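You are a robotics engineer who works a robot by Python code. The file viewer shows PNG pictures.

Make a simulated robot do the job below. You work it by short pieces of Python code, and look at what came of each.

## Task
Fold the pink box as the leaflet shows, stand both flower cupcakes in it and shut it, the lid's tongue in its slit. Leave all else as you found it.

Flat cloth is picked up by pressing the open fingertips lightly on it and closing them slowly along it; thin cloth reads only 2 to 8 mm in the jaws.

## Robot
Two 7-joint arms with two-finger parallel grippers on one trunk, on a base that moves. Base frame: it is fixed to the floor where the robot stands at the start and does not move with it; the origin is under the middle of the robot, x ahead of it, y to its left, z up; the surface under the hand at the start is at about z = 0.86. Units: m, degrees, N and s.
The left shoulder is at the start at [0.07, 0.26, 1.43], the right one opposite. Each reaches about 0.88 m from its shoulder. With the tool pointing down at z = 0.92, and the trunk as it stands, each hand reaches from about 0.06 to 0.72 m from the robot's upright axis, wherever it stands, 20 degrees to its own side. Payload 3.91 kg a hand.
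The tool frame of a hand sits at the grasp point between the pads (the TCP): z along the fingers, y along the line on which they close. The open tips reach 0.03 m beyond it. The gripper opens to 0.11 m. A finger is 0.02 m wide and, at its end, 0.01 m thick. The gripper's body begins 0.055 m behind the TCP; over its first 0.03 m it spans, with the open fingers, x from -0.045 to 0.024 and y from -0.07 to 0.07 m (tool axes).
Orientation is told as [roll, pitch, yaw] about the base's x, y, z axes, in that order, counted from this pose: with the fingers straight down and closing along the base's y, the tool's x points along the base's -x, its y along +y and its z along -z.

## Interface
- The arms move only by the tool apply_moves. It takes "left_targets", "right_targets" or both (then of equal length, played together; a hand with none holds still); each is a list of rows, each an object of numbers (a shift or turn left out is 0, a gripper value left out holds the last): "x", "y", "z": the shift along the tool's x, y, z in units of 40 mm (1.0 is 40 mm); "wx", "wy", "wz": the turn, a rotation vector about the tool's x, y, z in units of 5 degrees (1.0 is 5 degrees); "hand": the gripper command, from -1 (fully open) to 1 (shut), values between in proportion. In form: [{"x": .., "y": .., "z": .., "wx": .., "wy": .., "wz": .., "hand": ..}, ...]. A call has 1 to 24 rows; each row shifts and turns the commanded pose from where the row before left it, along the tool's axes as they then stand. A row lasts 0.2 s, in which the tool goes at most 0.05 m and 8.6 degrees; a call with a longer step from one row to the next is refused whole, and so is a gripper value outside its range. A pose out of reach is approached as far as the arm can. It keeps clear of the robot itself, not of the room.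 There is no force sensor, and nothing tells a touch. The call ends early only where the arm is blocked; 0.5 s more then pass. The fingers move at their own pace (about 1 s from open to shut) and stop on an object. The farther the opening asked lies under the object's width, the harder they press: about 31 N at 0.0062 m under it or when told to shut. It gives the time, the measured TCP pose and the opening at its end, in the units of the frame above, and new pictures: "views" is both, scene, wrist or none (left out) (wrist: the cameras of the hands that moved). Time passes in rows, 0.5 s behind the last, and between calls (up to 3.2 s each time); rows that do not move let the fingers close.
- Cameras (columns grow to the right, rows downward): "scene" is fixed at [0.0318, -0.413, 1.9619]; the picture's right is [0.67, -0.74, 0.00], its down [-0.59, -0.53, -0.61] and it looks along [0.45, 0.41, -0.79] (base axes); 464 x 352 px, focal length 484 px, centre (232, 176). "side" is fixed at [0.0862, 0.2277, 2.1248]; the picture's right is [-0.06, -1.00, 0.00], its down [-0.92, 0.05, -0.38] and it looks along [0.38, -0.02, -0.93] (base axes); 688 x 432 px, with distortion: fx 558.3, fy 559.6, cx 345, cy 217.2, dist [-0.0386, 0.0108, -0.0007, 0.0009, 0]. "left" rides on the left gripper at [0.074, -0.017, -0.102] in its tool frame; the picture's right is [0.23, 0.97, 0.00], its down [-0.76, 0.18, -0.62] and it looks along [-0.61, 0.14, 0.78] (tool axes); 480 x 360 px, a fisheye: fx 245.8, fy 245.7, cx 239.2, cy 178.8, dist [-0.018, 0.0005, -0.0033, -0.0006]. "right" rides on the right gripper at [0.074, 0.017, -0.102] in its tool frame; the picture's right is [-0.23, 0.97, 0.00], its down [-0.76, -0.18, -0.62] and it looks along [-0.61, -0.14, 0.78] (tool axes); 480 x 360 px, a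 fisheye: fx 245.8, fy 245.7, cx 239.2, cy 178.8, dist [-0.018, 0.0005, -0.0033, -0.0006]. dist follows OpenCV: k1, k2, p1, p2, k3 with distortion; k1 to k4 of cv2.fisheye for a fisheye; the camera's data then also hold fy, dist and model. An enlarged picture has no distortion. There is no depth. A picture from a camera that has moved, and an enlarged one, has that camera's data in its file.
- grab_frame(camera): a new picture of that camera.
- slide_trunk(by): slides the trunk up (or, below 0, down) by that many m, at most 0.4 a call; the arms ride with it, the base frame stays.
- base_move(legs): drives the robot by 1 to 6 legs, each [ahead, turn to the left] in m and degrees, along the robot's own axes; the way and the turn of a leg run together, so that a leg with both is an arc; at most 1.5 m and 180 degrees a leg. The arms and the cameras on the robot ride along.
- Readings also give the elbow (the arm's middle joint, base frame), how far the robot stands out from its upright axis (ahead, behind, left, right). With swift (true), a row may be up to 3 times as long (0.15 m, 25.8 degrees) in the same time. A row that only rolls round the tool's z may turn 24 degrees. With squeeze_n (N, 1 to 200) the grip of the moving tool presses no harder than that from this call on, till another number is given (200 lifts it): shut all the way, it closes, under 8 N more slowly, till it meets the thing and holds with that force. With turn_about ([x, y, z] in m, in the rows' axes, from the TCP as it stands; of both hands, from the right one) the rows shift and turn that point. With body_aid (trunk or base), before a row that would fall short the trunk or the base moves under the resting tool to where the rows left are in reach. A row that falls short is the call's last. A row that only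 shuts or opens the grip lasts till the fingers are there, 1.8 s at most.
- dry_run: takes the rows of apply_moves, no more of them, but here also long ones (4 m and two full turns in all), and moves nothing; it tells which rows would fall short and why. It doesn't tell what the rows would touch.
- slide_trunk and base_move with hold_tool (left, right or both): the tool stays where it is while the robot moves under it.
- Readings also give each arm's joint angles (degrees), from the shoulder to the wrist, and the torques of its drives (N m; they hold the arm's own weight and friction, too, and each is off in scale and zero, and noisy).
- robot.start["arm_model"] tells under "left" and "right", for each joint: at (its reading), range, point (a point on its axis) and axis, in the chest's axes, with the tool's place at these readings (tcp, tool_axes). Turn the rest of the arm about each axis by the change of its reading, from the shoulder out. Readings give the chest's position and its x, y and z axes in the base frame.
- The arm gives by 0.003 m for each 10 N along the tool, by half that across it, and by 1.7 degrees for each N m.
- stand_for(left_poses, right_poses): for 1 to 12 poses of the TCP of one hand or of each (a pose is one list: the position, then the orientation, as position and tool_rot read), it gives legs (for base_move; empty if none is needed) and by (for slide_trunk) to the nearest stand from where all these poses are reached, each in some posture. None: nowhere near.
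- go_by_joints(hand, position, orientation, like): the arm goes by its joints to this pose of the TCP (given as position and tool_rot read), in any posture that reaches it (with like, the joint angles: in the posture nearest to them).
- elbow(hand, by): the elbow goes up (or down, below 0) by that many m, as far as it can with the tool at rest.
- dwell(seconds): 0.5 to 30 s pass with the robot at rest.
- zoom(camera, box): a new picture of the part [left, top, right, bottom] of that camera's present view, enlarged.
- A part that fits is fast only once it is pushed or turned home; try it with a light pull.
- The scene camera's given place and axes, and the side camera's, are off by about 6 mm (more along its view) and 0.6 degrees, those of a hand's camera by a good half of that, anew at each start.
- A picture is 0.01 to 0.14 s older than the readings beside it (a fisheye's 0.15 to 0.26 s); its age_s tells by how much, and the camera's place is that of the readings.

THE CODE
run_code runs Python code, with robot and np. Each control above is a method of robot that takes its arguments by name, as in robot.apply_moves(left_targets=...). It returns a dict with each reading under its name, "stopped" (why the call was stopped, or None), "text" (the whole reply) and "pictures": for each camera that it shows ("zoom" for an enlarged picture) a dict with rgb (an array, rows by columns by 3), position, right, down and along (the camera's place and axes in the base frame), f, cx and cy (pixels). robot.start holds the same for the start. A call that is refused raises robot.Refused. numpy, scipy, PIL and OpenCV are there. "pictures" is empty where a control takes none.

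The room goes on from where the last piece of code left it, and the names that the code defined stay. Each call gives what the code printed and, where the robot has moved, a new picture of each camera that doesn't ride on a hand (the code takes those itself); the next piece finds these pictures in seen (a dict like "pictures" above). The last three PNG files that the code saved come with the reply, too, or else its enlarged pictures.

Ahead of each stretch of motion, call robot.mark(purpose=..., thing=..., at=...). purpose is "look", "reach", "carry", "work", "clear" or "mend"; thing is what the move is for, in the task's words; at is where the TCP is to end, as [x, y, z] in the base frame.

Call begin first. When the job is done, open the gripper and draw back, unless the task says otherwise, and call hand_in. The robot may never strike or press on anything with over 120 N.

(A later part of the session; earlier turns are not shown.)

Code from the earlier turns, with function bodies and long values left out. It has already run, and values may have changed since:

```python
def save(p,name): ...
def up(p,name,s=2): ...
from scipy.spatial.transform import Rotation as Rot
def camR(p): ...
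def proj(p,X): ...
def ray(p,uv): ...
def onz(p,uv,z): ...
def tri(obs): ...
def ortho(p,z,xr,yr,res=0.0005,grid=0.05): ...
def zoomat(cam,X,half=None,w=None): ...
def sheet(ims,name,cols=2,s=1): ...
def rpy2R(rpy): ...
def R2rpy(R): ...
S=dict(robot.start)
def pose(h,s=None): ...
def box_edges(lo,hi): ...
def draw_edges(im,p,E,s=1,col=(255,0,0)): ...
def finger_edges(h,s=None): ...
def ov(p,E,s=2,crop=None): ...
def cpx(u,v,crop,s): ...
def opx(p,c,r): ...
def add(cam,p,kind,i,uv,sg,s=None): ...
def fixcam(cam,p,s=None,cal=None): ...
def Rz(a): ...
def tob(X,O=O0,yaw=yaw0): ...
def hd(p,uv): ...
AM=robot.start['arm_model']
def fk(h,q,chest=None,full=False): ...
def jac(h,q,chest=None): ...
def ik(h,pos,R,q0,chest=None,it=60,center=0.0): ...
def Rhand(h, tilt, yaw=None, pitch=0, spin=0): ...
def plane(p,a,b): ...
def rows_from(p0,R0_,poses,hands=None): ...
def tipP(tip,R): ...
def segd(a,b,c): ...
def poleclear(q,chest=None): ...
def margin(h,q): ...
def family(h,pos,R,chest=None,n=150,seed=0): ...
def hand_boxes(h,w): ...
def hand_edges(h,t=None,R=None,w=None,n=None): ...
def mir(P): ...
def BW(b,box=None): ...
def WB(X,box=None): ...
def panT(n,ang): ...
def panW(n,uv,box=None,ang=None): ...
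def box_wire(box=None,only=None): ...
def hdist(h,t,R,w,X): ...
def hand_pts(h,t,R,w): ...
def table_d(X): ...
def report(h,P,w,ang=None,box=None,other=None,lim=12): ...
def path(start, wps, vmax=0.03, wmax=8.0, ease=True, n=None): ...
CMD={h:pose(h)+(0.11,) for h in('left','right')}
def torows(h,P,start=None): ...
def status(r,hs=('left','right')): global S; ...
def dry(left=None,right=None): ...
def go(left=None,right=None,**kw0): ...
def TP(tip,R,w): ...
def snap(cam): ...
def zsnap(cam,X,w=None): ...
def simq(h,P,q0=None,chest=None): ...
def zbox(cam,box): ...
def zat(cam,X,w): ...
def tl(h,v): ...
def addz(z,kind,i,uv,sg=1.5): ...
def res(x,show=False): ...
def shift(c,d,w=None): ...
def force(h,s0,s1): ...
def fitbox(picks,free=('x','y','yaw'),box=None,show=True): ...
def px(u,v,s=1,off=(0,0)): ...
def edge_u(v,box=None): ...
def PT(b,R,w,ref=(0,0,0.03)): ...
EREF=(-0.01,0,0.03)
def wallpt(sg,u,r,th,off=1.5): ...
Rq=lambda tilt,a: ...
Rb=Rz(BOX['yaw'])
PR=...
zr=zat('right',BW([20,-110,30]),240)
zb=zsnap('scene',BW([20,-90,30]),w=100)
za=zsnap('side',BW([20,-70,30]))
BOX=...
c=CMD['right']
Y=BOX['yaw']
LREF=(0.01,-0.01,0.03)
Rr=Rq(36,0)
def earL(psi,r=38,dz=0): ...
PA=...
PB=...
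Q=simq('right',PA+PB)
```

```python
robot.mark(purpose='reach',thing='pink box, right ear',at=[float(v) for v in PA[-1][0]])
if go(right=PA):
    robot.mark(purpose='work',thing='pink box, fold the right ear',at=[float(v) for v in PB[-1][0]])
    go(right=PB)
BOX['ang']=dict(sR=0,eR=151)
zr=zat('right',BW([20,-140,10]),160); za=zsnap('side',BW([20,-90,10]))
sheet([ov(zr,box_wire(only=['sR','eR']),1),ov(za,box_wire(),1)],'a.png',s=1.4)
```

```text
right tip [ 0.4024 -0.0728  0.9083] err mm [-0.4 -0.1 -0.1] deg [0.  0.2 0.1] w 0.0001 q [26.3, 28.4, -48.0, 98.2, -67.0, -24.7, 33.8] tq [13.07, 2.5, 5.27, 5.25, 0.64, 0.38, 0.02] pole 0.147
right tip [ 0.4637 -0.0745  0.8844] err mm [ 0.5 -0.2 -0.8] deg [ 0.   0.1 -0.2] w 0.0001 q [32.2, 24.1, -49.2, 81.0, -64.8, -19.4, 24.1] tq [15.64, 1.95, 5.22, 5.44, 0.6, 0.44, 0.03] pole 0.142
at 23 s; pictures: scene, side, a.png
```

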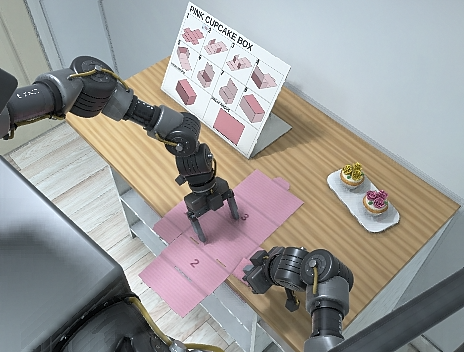

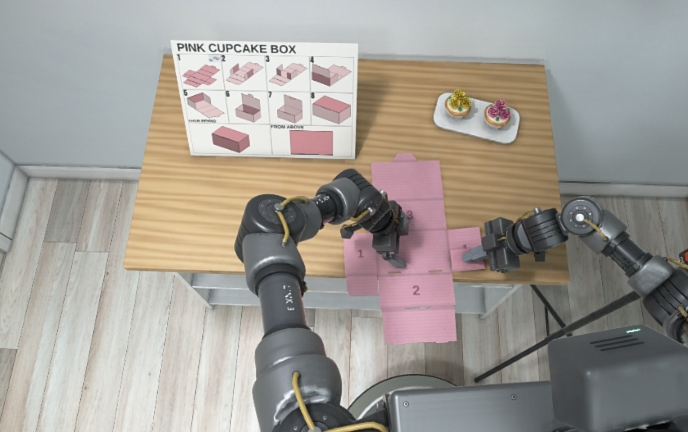

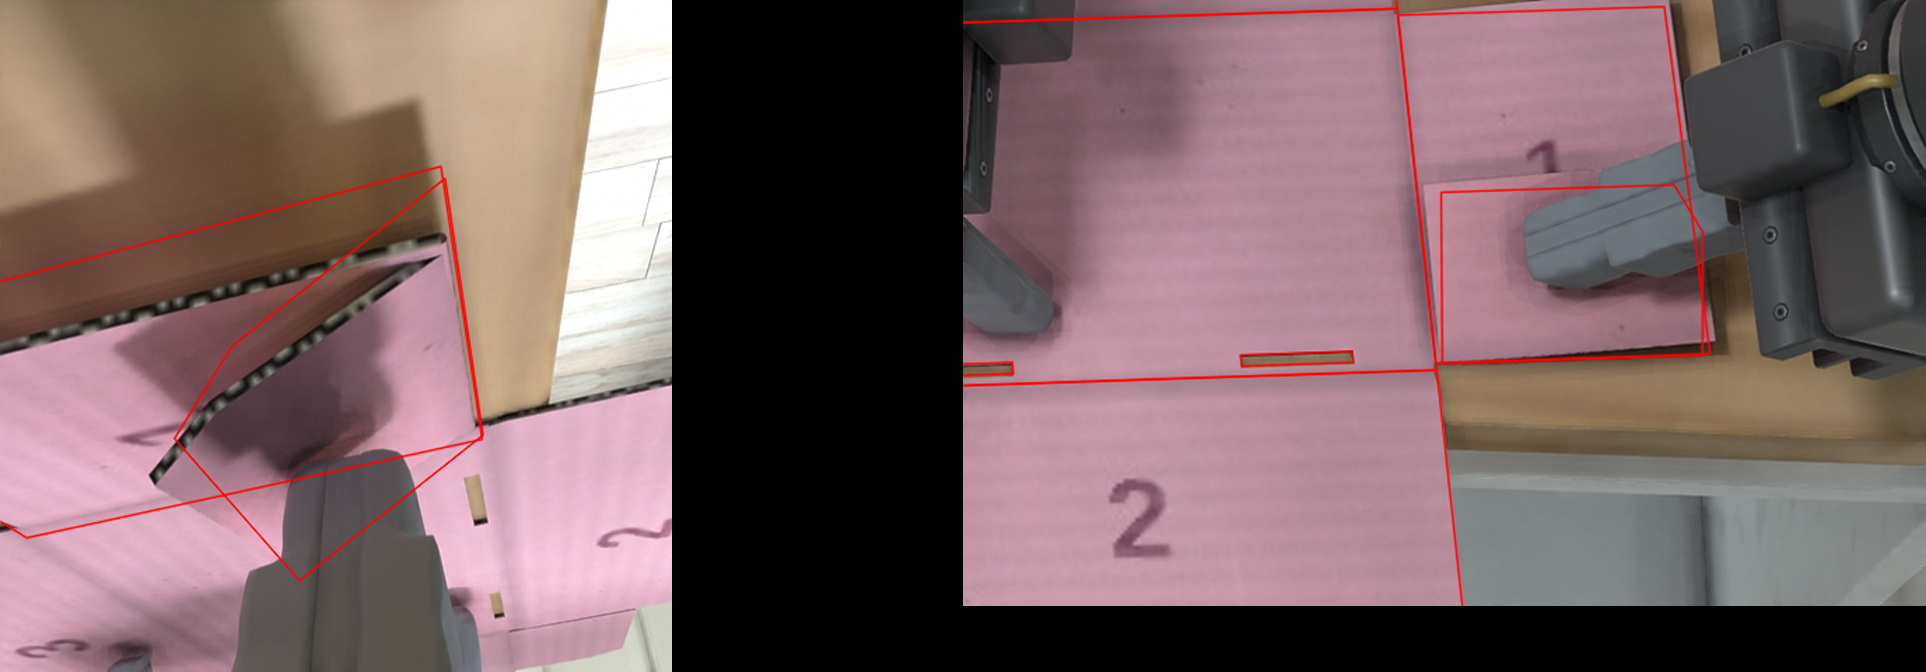

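```python
b=fitbox([(zr,'sR',(0.3,-164.4),px(443,243,1.4)),(zr,'eR',(-49,-154.2,-1.5),px(155,485,1.4)),(zr,'eR',(-35.4,-162.2,-1.5),px(213,411,1.4)),(za,'eR',(-49,-88.7,-1.5),px(1423,184,1.4,(963,0))),(za,'sR',(0.3,-164.4),px(1715,340,1.4,(963,0)))],free=('sR','eR'))
c=CMD['right']
PR=path(c,[PT([34,-127,36],Rr,0,LREF),PT([45,-140,62],Rhand('right',40,Y,spin=12),0.0,LREF),PT([66,-158,70],Rhand('right',44,Y,spin=30),0.01,LREF)],vmax=0.02)
print(min(poleclear(q) for q in simq('right',PR)),dry(right=PR))
robot.mark(purpose='reach',thing='pink box, right side wall (1)',at=[float(v) for v in BW([95,-150,25])])
go(right=PR)
BOX['ang']=dict(sR=11,eR=92)
zr=zat('right',BW([20,-140,20]),200); za=zsnap('side',BW([20,-90,10])); zb=zsnap('scene',BW([20,-110,20]),w=90)
sheet([ov(zr,box_wire(only=['sR','eR']),1),ov(za,box_wire(),1),ov(zb,box_wire(),1)],'a.png',s=1.4)
```

```text
O [0.443  0.0432 0.8616] yaw -1.48  {'sR': 9.0, 'eR': 161.7} res mm [2.1 2.  2.2 1.7 0.5]
0.11584889481493268 every row is in reach
right tip [ 0.5015 -0.1058  0.9416] err mm [-0.   0.7  0.6] deg [ 0.   0.  -0.2] w 0.0102 q [34.2, 26.5, -38.8, 78.7, -72.5, -10.2, 50.9] tq [15.39, 4.13, 5.48, 5.33, 0.46, 0.59, 0.07] pole 0.116
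at 24 s; pictures: scene, side, a.png
```

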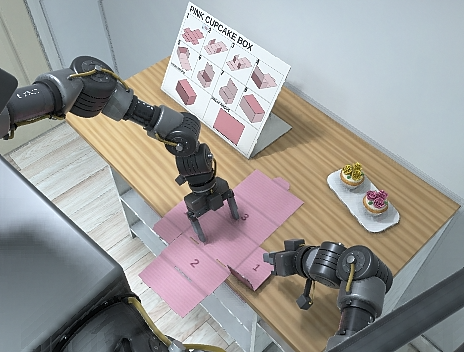

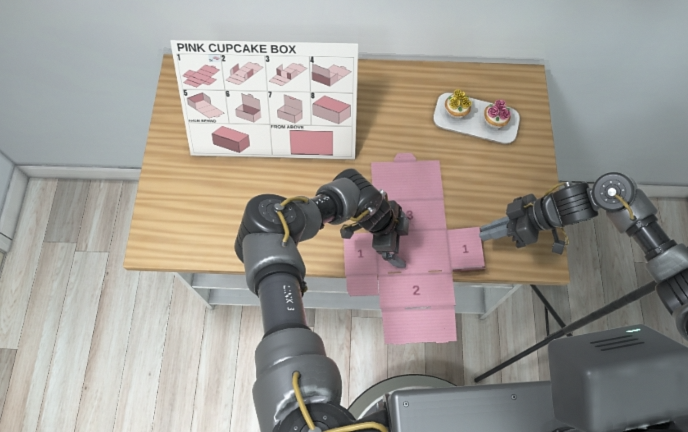

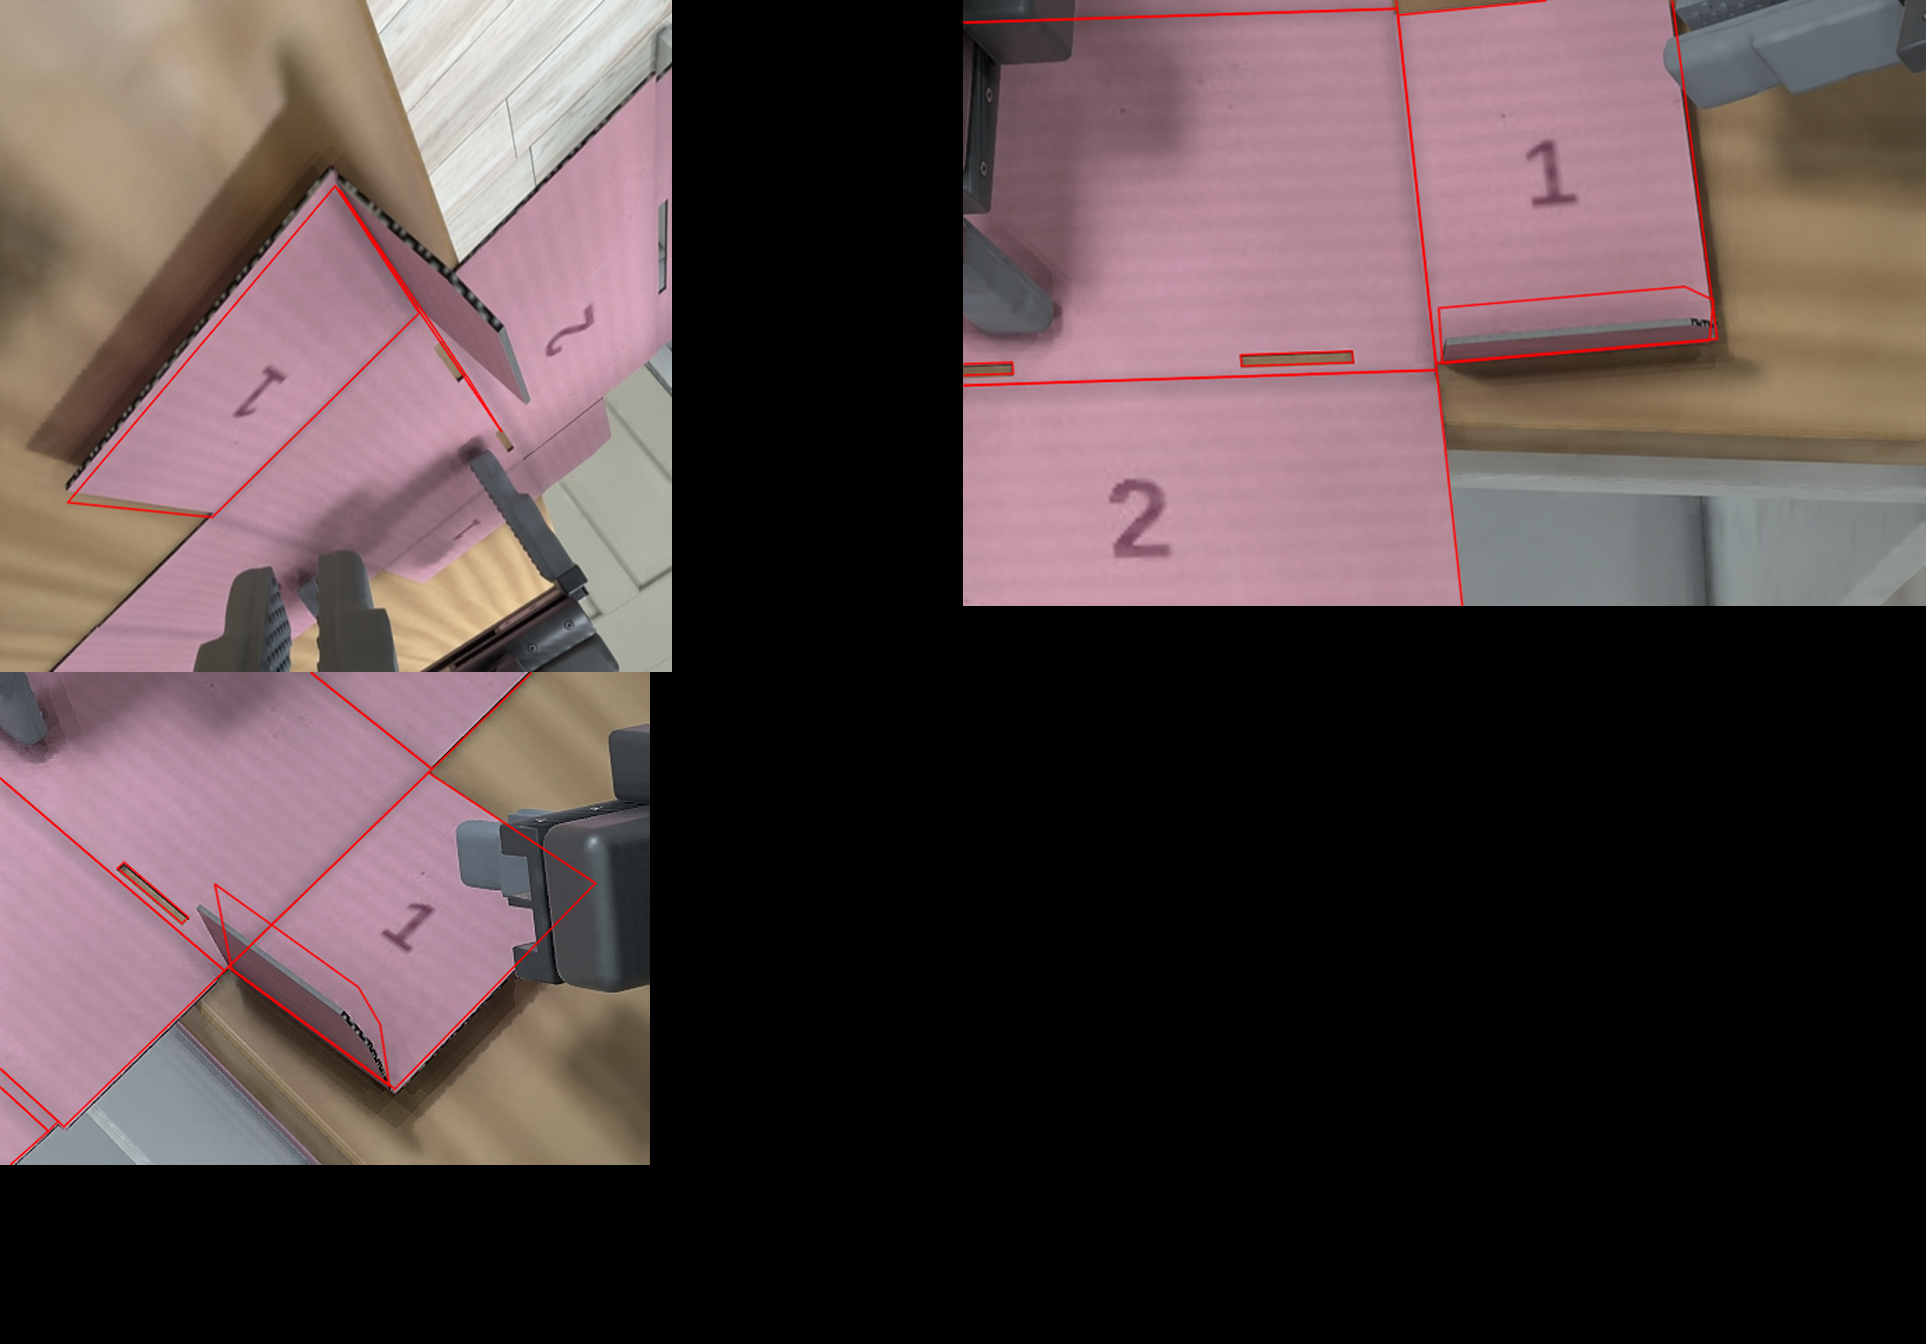

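```python
BOX=fitbox([(zr,'sR',(0.3,-164.4),px(332,176,1.4)),(zr,'sR',(105,-164.4),px(69,490,1.4)),(zr,'eR',(-49,-154.2),px(497,336,1.4)),(zr,'eR',(-49,-88.7),px(524,404,1.4)),(za,'eR',(-49,-88.7),px(1445,339,1.4,(963,0))),(zb,'eR',(-49,-88.7),px(201,905,1.4,(0,672))),(zb,'sR',(0.3,-164.4),px(394,1091,1.4,(0,672))),(zr,'sR',(105,-86.9),px(212,514,1.4))],free=('sR','eR'))
o=fk('right',S['right_joint angles'],full=True); print(o[2])
a=zbox('side',[560,170,688,330]); b=zbox('scene',[340,230,464,352]); sheet([a['rgb'],b['rgb']],'a.png',s=1.3)
```

```text
O [0.443  0.0432 0.8616] yaw -1.48  {'sR': 9.3, 'eR': 81.0} res mm [0.9 2.7 0.3 1.3 0.8 0.9 0.6 1.2]
[[ 0.0694 -0.1875  1.4306]
 [ 0.0694 -0.2599  1.4306]
 [ 0.1266 -0.3105  1.3466]
 [ 0.2848 -0.4114  1.157 ]
 [ 0.5005 -0.3209  1.1467]
 [ 0.4973 -0.2586  1.1007]
 [ 0.4983 -0.2204  1.0611]]
at 24 s; pictures: a.png
```

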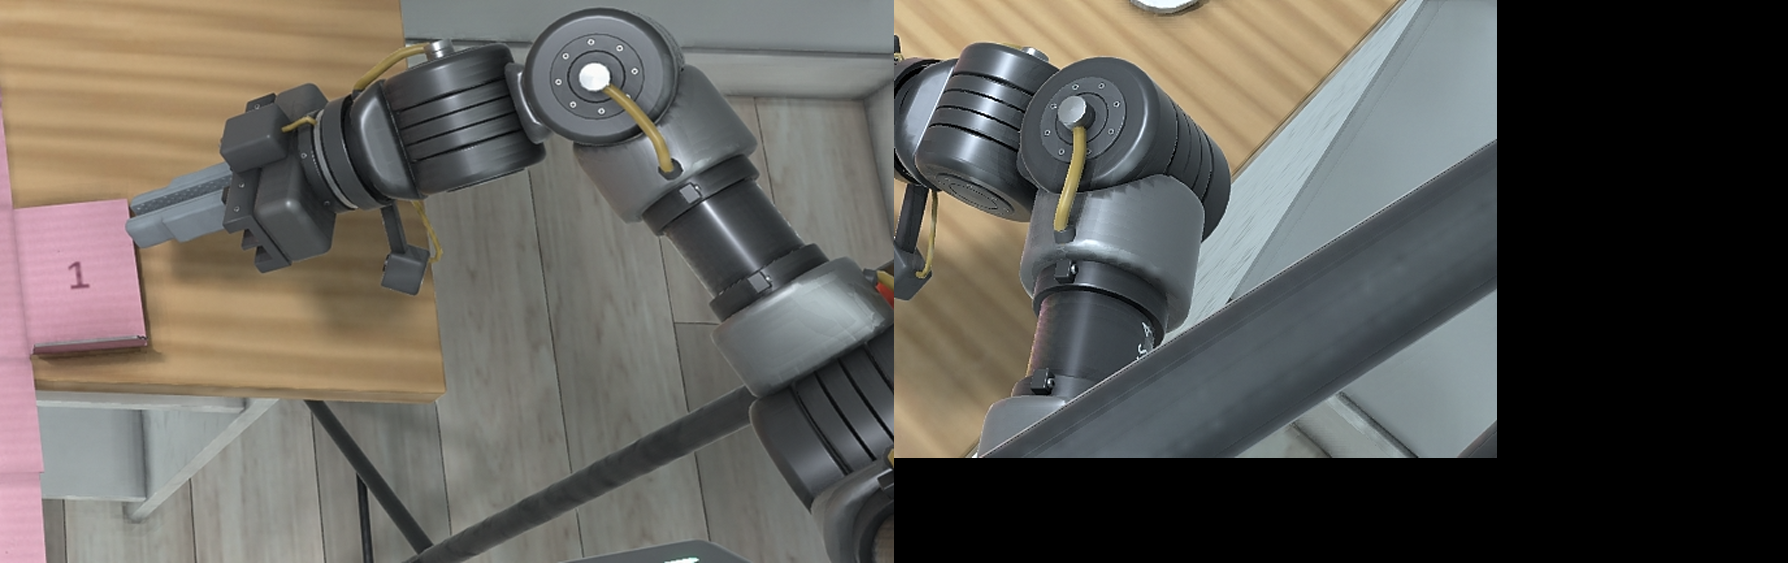

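```python
def ik(h,pos,R,q0,chest=None,it=60,center=0.0,pad=2.0):
    rg=np.array(AM[h]['range'],float)+[pad,-pad]; q=np.array(q0,float); mid=rg.mean(1); half=(rg[:,1]-rg[:,0])/2
    for k in range(it):
        p,Rc=fk(h,q,chest); e=np.r_[pos-p,0.3*Rot.from_matrix(R@Rc.T).as_rotvec()]
        if not center and np.linalg.norm(e)<1e-5: break
        J=jac(h,q,chest)*np.array([1,1,1,.3,.3,.3])[:,None]
        for rep in range(3):
            Ji=J.T@np.linalg.inv(J@J.T+1e-5*np.eye(6)); dq=Ji@e
            lock=((q<=rg[:,0]+1e-6)&(dq<0))|((q>=rg[:,1]-1e-6)&(dq>0))
            if not lock.any(): break
            J[:,lock]=0
        if center and k<it-8: dq+=(np.eye(7)-Ji@J)@(-center*((q-mid)/half)**5)
        m=np.abs(dq).max()
        if m>0.3: dq*=0.3/m
        q=np.clip(q+np.degrees(dq),rg[:,0],rg[:,1])
    return q,np.linalg.norm(e)
def Rs(tilt,az,spin=90,pitch=0): return Rhand('right',tilt,BOX['yaw']-np.radians(az),pitch=pitch,spin=spin)
def LP(b,R,w): return PT(b,R,w,(0,-w/2,0.03))   # the lower finger's pad edge
c=CMD['right']
def plan_scoop(az,tl_=55,u=92):
    w=0.03
    A=path(c,[LP([u-10,-180,42],Rs(tl_-4,az*0.8,75),w),LP([u-5,-174,13],Rs(tl_,az),w),LP([u-2,-166,8.0],Rs(tl_,az),w),LP([u+2,-155,9.0],Rs(tl_,az),w)],vmax=0.014)
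    B=path(A[-1],[LP(wallpt(-1,u+2,r,th),Rs(t,a),ww) for r,th,t,a,ww in[(64,20,tl_-2,az*0.85,0.028),(59,36,47,az*0.55,0.022),(55,52,36,az*0.25,0.016),(53,70,20,0,0.011),(53,89,1,0,0.009)]],vmax=0.014,wmax=7)
    return A,B
for az,t in[(15,55),(30,55),(40,55)]:
    A,B=plan_scoop(az,t); Q=simq('right',A+B); print(az,t,len(A),len(B),np.round([poleclear(q) for q in Q],3)); print(np.round(Q[len(A)-1]),np.round(Q[-1]),fk('right',Q[-1],full=True)[2][3],dry(right=A+B))
```

```text
15 55 12 11 [0.114 0.113 0.112 0.112 0.113 0.114 0.117 0.12  0.124 0.129 0.139 0.144 0.145 0.15  0.156 0.163 0.171 0.179 0.193 0.209 0.223 0.247 0.26 ]
[ 24.  19. -23.  62. -62.  -8.  93.] [ 58.   1. -71.  54. -82. -35. 136.] [ 0.3966 -0.2371  1.2393] every row is in reach
30 55 13 11 [0.115 0.114 0.114 0.115 0.118 0.121 0.126 0.132 0.137 0.144 0.152 0.163 0.167 0.166 0.163 0.163 0.167 0.173 0.18  0.192 0.207 0.22  0.246 0.26 ]
[ 13.  17. -17.  76. -51. -17. 100.] [ 58.   1. -71.  54. -82. -35. 136.] [ 0.3966 -0.2371  1.2393] every row is in reach
40 55 15 12 [0.115 0.115 0.116 0.117 0.12  0.124 0.129 0.136 0.143 0.151 0.159 0.169 0.178 0.189 0.194 0.188 0.179 0.173 0.172 0.174 0.178 0.185 0.195 0.207 0.22  0.246
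 0.26 ]
[  7.  14. -15.  83. -41. -23. 101.] [ 58.   1. -71.  54. -82. -35. 136.] [ 0.3966 -0.2371  1.2393] every row is in reach
at 24 s; pictures: scene, side
```

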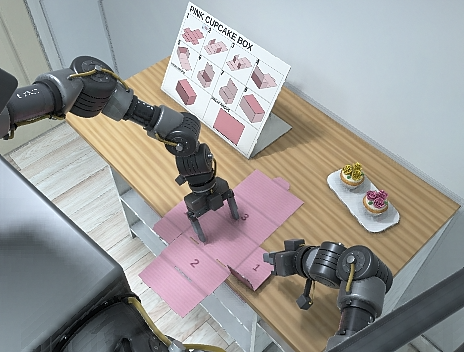

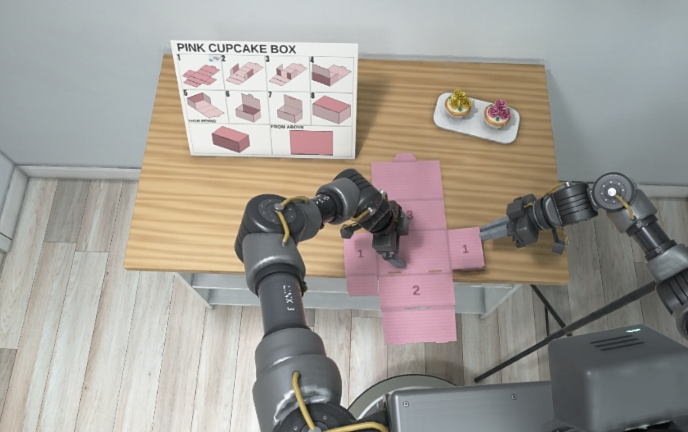

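```python
c=CMD['right']; w=0.03
A=path(c,[LP([68,-172,52],Rs(46,17,58),0.025),LP([80,-178,24],Rs(53,28,85),w),LP([86,-173,8.0],Rs(55,30),w)],vmax=0.016)
Q=simq('right',A); print(np.round([poleclear(q) for q in Q],3),dry(right=A))
for p in A[-5:]: print(report('right',p[:2],p[2]))
assert min(poleclear(q) for q in Q)>0.114
robot.mark(purpose='reach',thing='pink box, right side wall (1)',at=[float(v) for v in A[-1][0]])
go(right=A)
zr=zat('right',BW([90,-165,8]),110)
E=box_wire(only=['sR','eR'])+hand_edges('right',n=6)
sheet([zr['rgb'],ov(zr,E,1)],'a.png',s=1.6); print(report('right',pose('right'),w),WB(tl('right',[0,-w/2,0.03])))
```

```text
[0.116 0.118 0.12  0.123 0.127 0.13  0.133 0.135 0.138 0.143 0.149 0.153] every row is in reach



sR:f-tip 7.8; table:f-tip 8.3
sR:f-tip 6.5; table:f-tip 1.3
right tip [ 0.528  -0.1227  0.8813] err mm [-0.9  2.  -0.5] deg [-0.   0.1 -0. ] w 0.0302 q [12.0, 19.0, -16.4, 78.0, -51.5, -15.7, 101.4] tq [11.23, 3.34, 2.66, 6.3, 0.3, 0.84, -0.07] pole 0.153
sR:f-tip 5.6; table:f-tip 0.8 [  84.9433 -171.0913    7.5119]
at 27 s; pictures: scene, side, a.png
```

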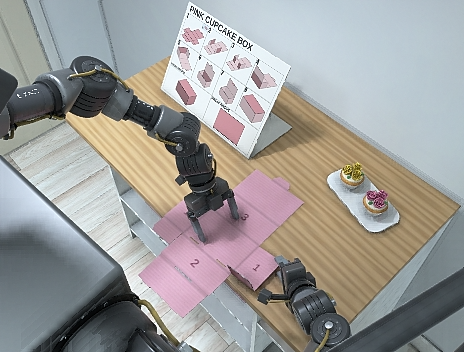

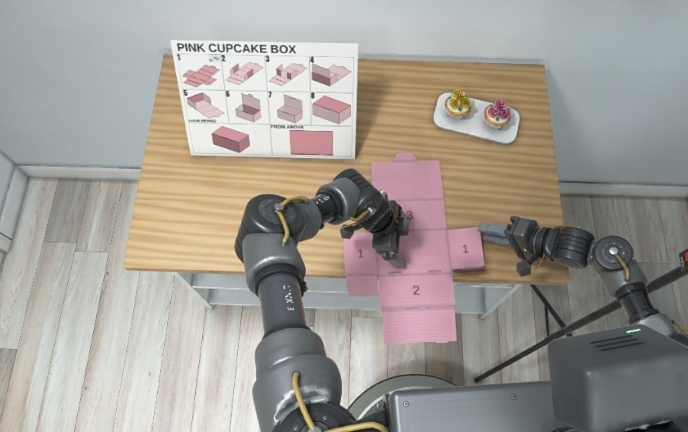

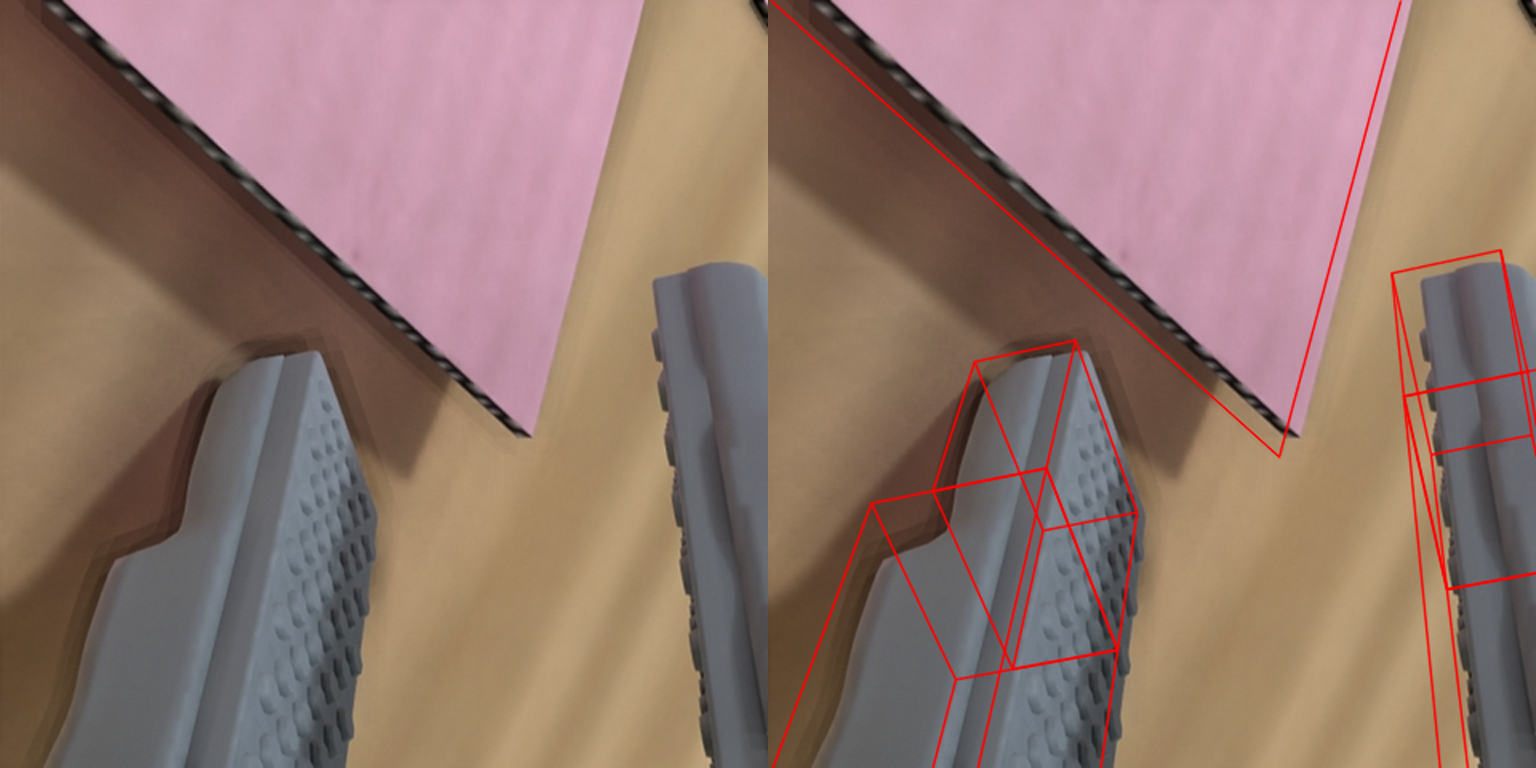

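```python
c=CMD['right']
A=path(c,[LP([90,-163,8.0],Rs(55,30),w),LP([93,-153,9.0],Rs(55,29),w),LP(wallpt(-1,94,63,21),Rs(53,25),0.029)],vmax=0.011)
Q=simq('right',A); print(np.round([poleclear(q) for q in Q],3),dry(right=A))
robot.mark(purpose='work',thing='pink box, fold up the right side wall (1)',at=[float(v) for v in A[-1][0]])
go(right=A)
BOX['ang']['sR']=25
zr=zat('right',BW([80,-140,25]),170)
E=box_wire(only=['sR','eR'])+hand_edges('right',n=6)
sheet([zr['rgb'],ov(zr,E,1)],'a.png',s=1.6)
```

```text
[0.156 0.163 0.167 0.166 0.164] every row is in reach
right tip [ 0.5342 -0.0985  0.8951] err mm [-3.  -0.9  0.7] deg [-0.  -0.3  0.1] w 0.0289 q [16.7, 17.8, -19.2, 76.8, -55.5, -18.3, 102.6] tq [13.06, 2.53, 3.45, 6.36, 0.21, 1.12, -0.03] pole 0.164
at 29 s; pictures: scene, side, a.png
```

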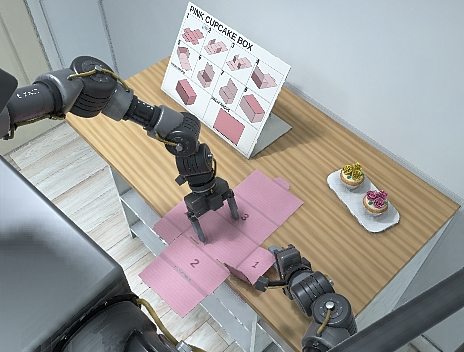

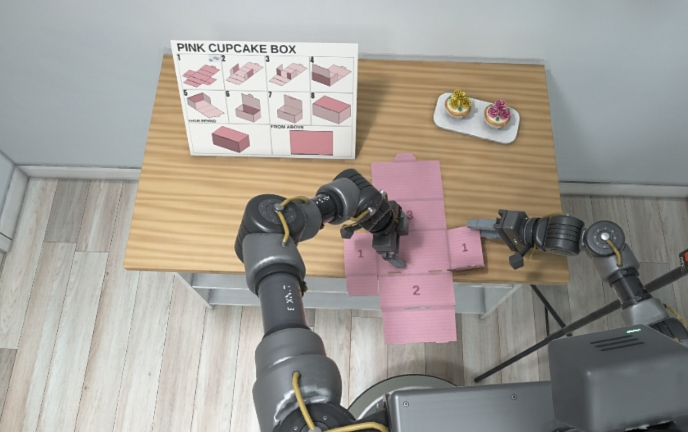

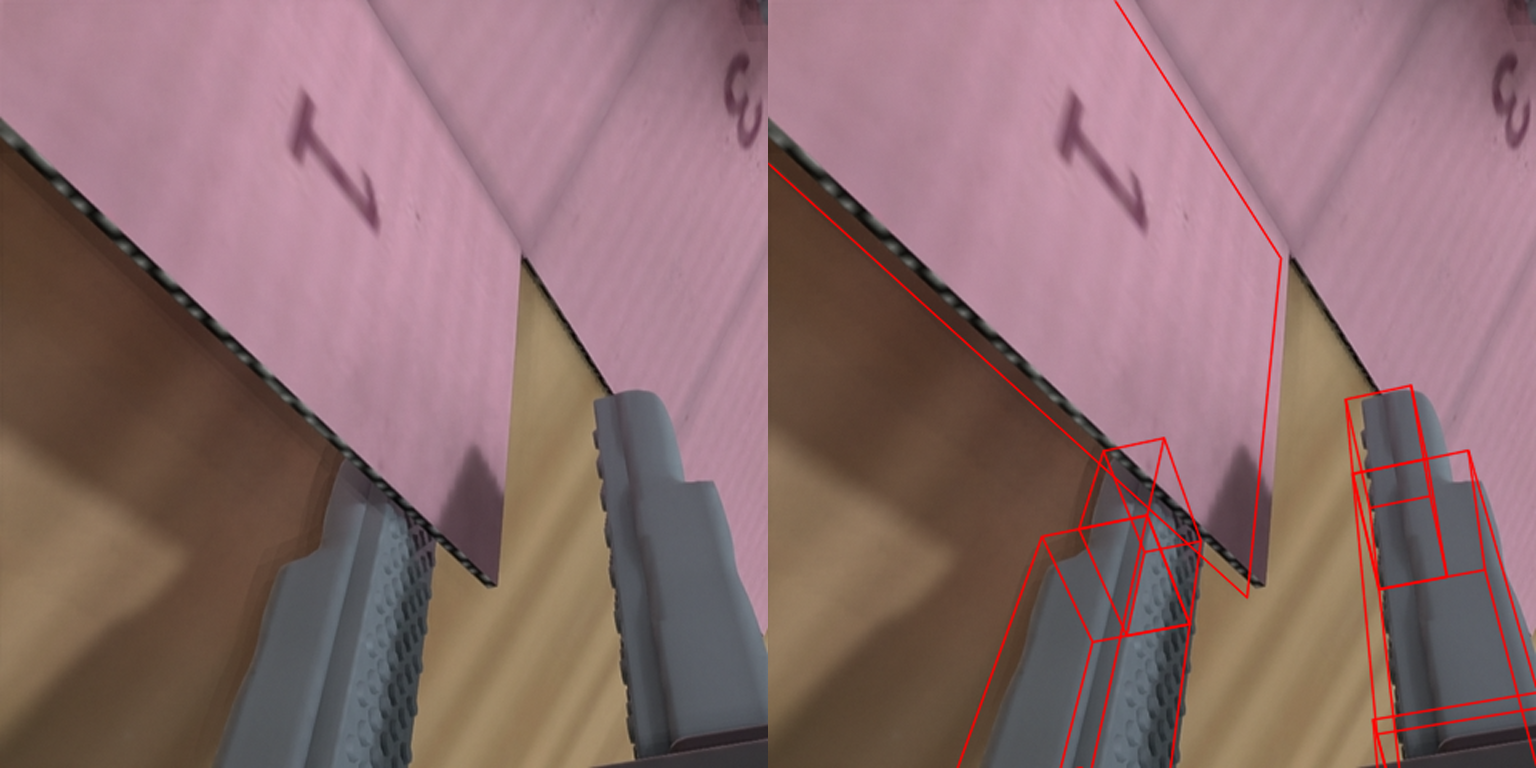

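```python
c=CMD['right']
B=path(c,[LP(wallpt(-1,95,r,th),Rs(t,a),ww) for r,th,t,a,ww in[(59,36,47,16,0.024),(55,52,36,7,0.018),(53,69,21,0,0.013),(53,84.5,5,0,0.011)]],vmax=0.014,wmax=6.5)
Q=simq('right',B); print(np.round([poleclear(q) for q in Q],3),dry(right=B))
robot.mark(purpose='work',thing='pink box, fold up the right side wall (1)',at=[float(v) for v in B[-1][0]])
go(right=B)
BOX['ang']['sR']=84.5
zr=zat('right',BW([80,-87,50]),190); za=zsnap('side',BW([30,-50,30])); zb=zsnap('scene',BW([30,-60,30]),w=100)
E=box_wire()
sheet([ov(zr,E+hand_edges('right',n=6),1),ov(za,E,1),ov(zb,E,1)],'a.png',s=1.4)
```

```text
[0.163 0.162 0.166 0.17  0.177 0.186 0.201 0.214 0.232 0.244] every row is in reach
right tip [ 0.5357 -0.0473  0.9143] err mm [-0.  -0.2 -0.3] deg [ 0.1 -0.1  0.2] w 0.0117 q [55.4, 4.0, -65.6, 57.3, -81.6, -36.3, 132.8] tq [19.79, -3.02, 4.97, 4.99, 0.14, 0.24, 0.1] pole 0.242
at 31 s; pictures: scene, side, a.png
```

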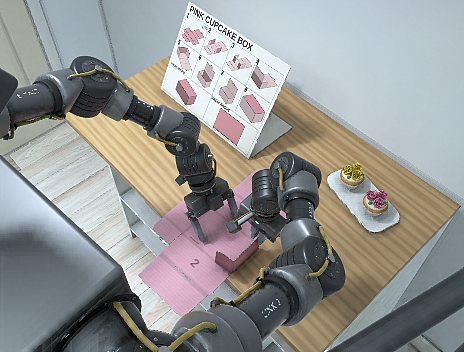

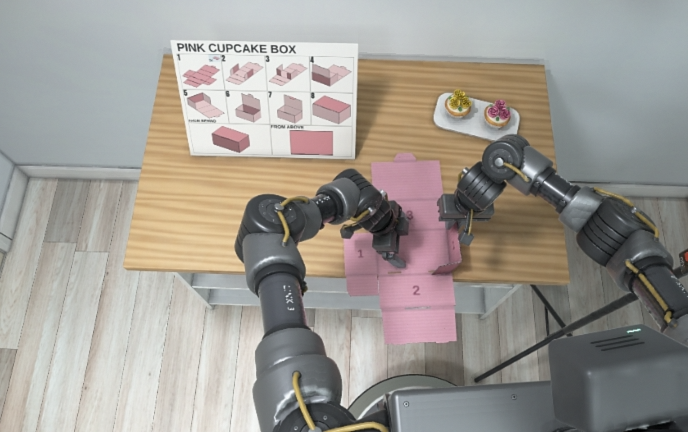

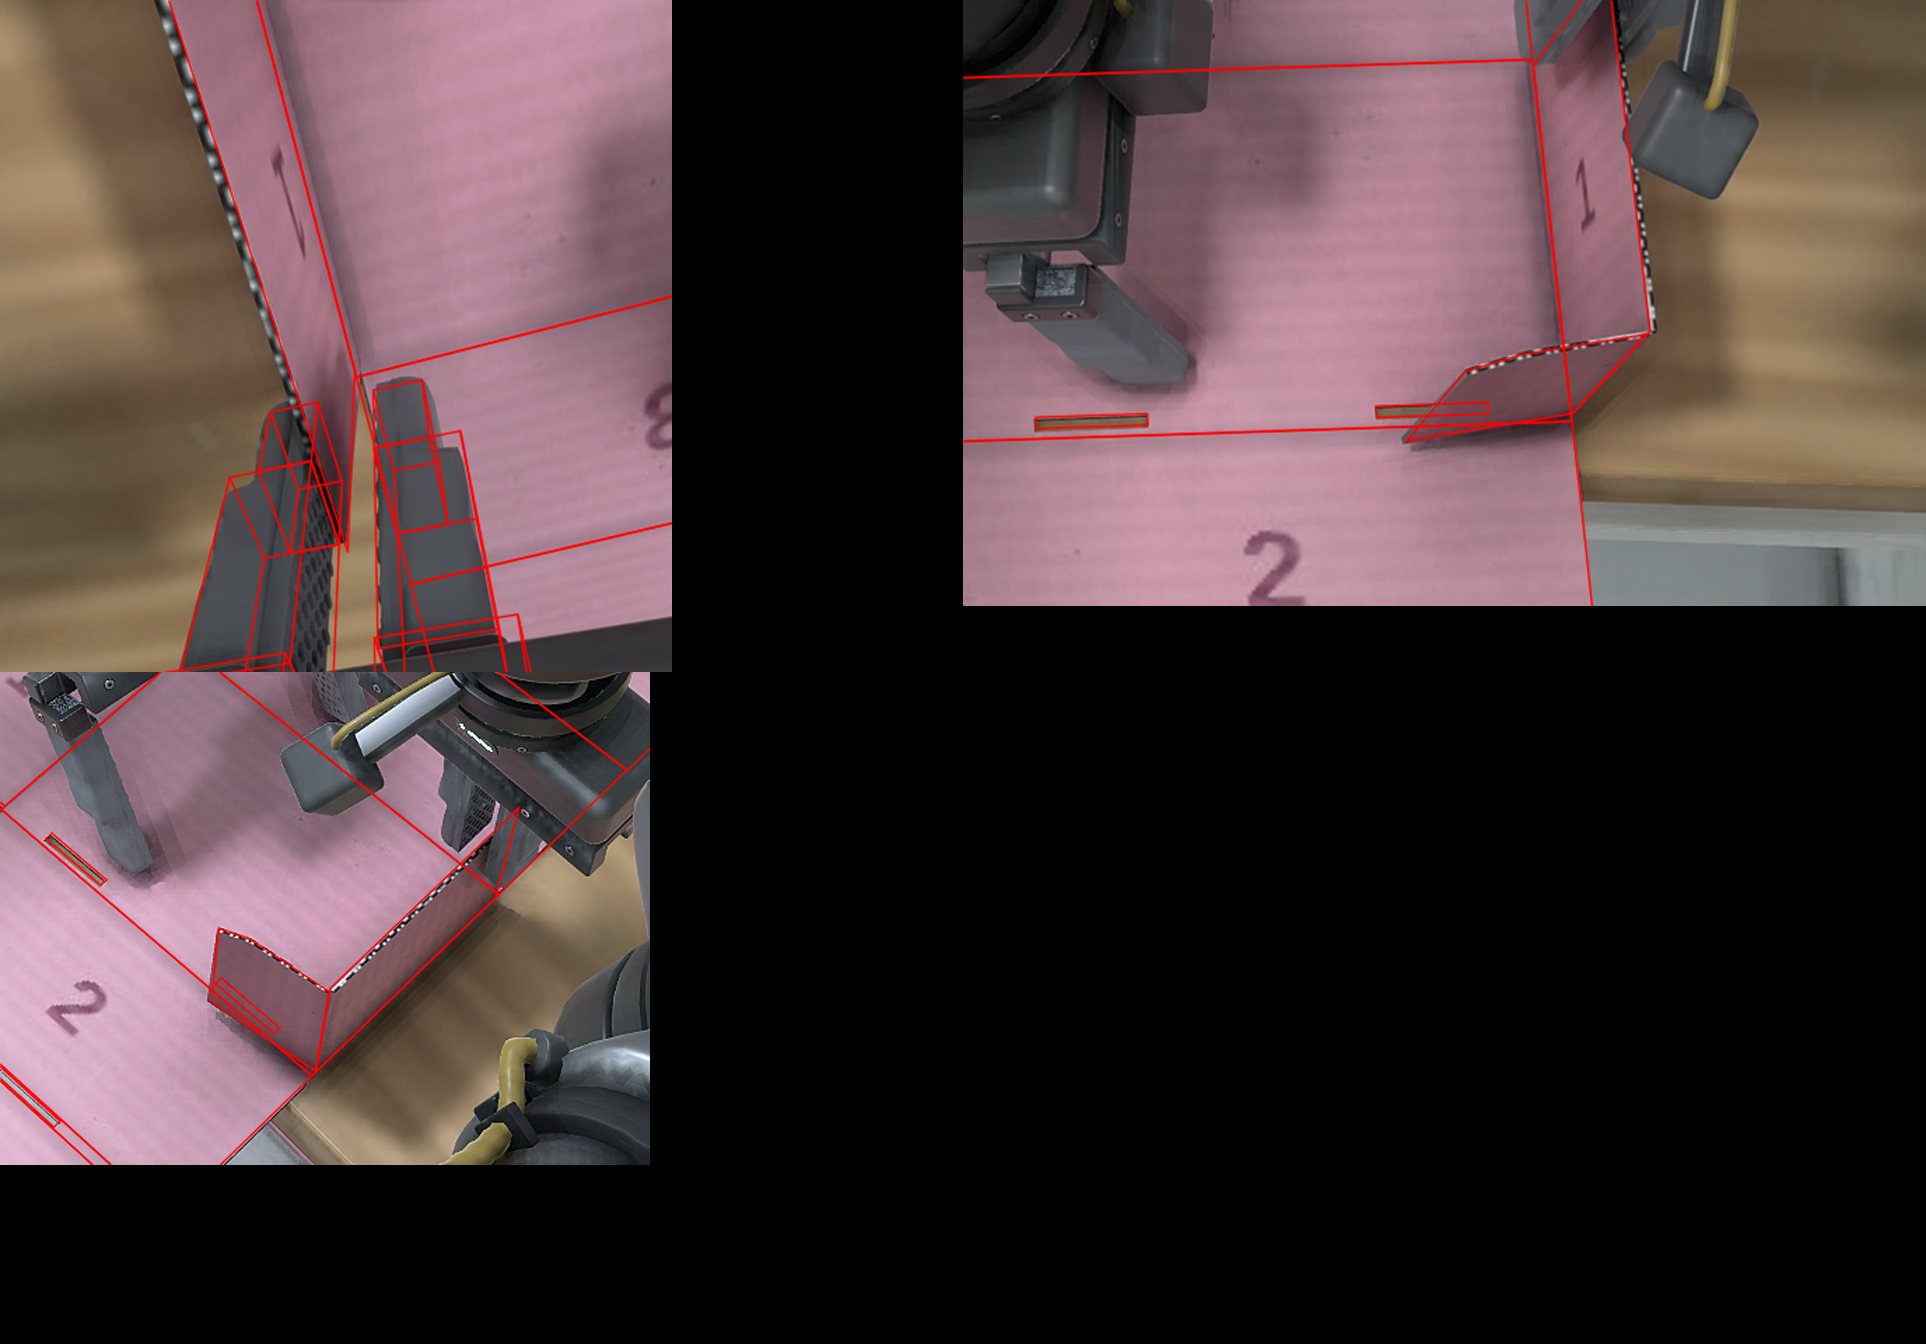

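```python
c=CMD['right']; Rw=Rs(5,0)
g=PT(wallpt(-1,95,53,85,off=0.75),Rw,0.0)
PR=[((c[0]+g[0])/2,Rw,0.006),g,g,g]
robot.mark(purpose='reach',thing='pink box, pinch the right side wall',at=[float(v) for v in g[0]])
go(right=PR,squeeze_n=25)
print([(v,edge_u(v)) for v in(200,162,87,0,-87)])
c=CMD['left']; Y=BOX['yaw']; RL=lambda tilt,az=0,spin=0,pitch=0: Rhand('left',tilt,BOX['yaw']+np.radians(az),pitch=pitch,spin=spin)
ue=-22
PA=path(c,[PT([74,45,22],RL(26),0.085),PT([35,125,52],RL(37),0.03),PT([ue+2,188,26],RL(47),0.0,EREF),PT([ue,180,-4],RL(48),0,EREF),PT([ue,164,-14],RL(48),0,EREF),PT([ue,149,-17],RL(48),0,EREF)],vmax=0.03)
oth=('right',)+pose('right')+(0.002,)
for p in PA: print(np.round(WB(p[0]+p[1]@np.array(EREF))),round(p[2],3),report('left',p[:2],p[2],other=oth))
Q=simq('left',PA); print(np.round(Q[-1]),dry(left=PA))
```

```text
right tip [ 0.5355 -0.0497  0.9144] err mm [-0.2  1.6  0.1] deg [ 0.4 -0.2  0.2] w 0.0011 q [56.7, 4.9, -69.5, 58.4, -80.0, -32.9, 134.2] tq [20.64, -1.4, 5.49, 3.2, 0.22, -0.07, 0.01] pole 0.237
[(200, np.float64(2.0)), (162, np.float64(-0.5)), (87, np.float64(-5.5)), (0, np.float64(-11.0)), (-87, np.float64(-16.5))]
[72. 25. 17.] 0.092 base:f-tip 8.7; back:f+tip 8.7; table:f-tip 10.2; other 82
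[72. 47. 33.] 0.077 other 108
[62. 72. 46.] 0.06 other 139
[47. 97. 55.] 0.044 other 165
[ 32. 121.  58.] 0.028 other 185
[ 14. 148.  54.] 0.02 other 214
[ -6. 174.  43.] 0.011 other 246
[-19. 188.  29.] 0.002 other 269
[-22. 183.   3.] 0.0 table:f+mid 10.1; other 278
[-22. 162. -15.] 0.0 eL:f-tip 10.7; table:f+mid 7.1; other 269
[-22. 149. -17.] 0.0 sL:f+mid 7.2; eL:f-tip 3.8; table:f+mid 6.1; other 258
[  51.   42. -108.   75.  -16.   25.   31.] every row is in reach
at 32 s; pictures: scene, side
```

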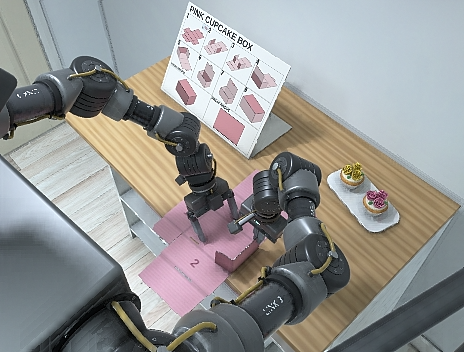

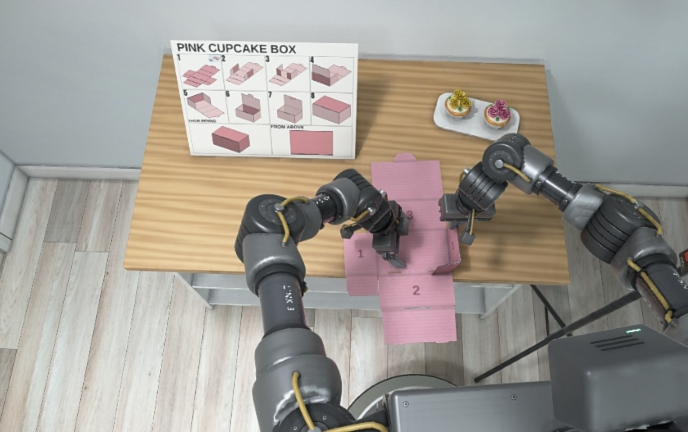

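```python
c=CMD['left']
PA=path(c,[shift(c,[0,0.001,0.012],0.097),PT([70,50,28],RL(27),0.075),PT([32,128,48],RL(38),0.025),PT([ue+2,186,27],RL(47),0.0,EREF),PT([ue,181,2],RL(48),0,EREF)],vmax=0.033)
for p in PA: print(np.round(WB(p[0]+p[1]@np.array(EREF))),round(p[2],3),report('left',p[:2],p[2]))
robot.mark(purpose='reach',thing='pink box, left side wall (1)',at=[float(v) for v in PT([ue,149,-17],RL(48),0,EREF)[0]])
go(left=PA)
zl=zat('left',BW([0,140,0]),200); za=zsnap('side',BW([0,60,0])); zb=zsnap('scene',BW([0,40,0]),w=120)
E=box_wire()
sheet([ov(zl,E+hand_edges('left',n=6),1),ov(za,E,1),ov(zb,E,1)],'a.png',s=1.4)
```

```text
[69. 17. 20.] 0.093 base:f-tip 11.4; back:f+tip 11.5
[70. 44. 34.] 0.073 
[61. 71. 43.] 0.056 
[45. 99. 51.] 0.039 
[ 28. 126.  54.] 0.023 
[  7. 156.  49.] 0.014 
[-13. 181.  37.] 0.006 
[-21. 185.  18.] 0.0 
[-22. 181.   2.] 0.0 table:f+mid 9.7
left tip [0.4247 0.2316 0.8559] err mm [-1.2  0.2 -0.2] deg [ 0.  -0.   0.2] w 0.0 q [52.3, 46.4, -107.3, 77.8, -18.2, 27.0, 29.3] tq [15.27, 7.03, 5.74, 2.63, 0.58, 0.62, -0.08]
at 35 s; pictures: scene, side, a.png
```

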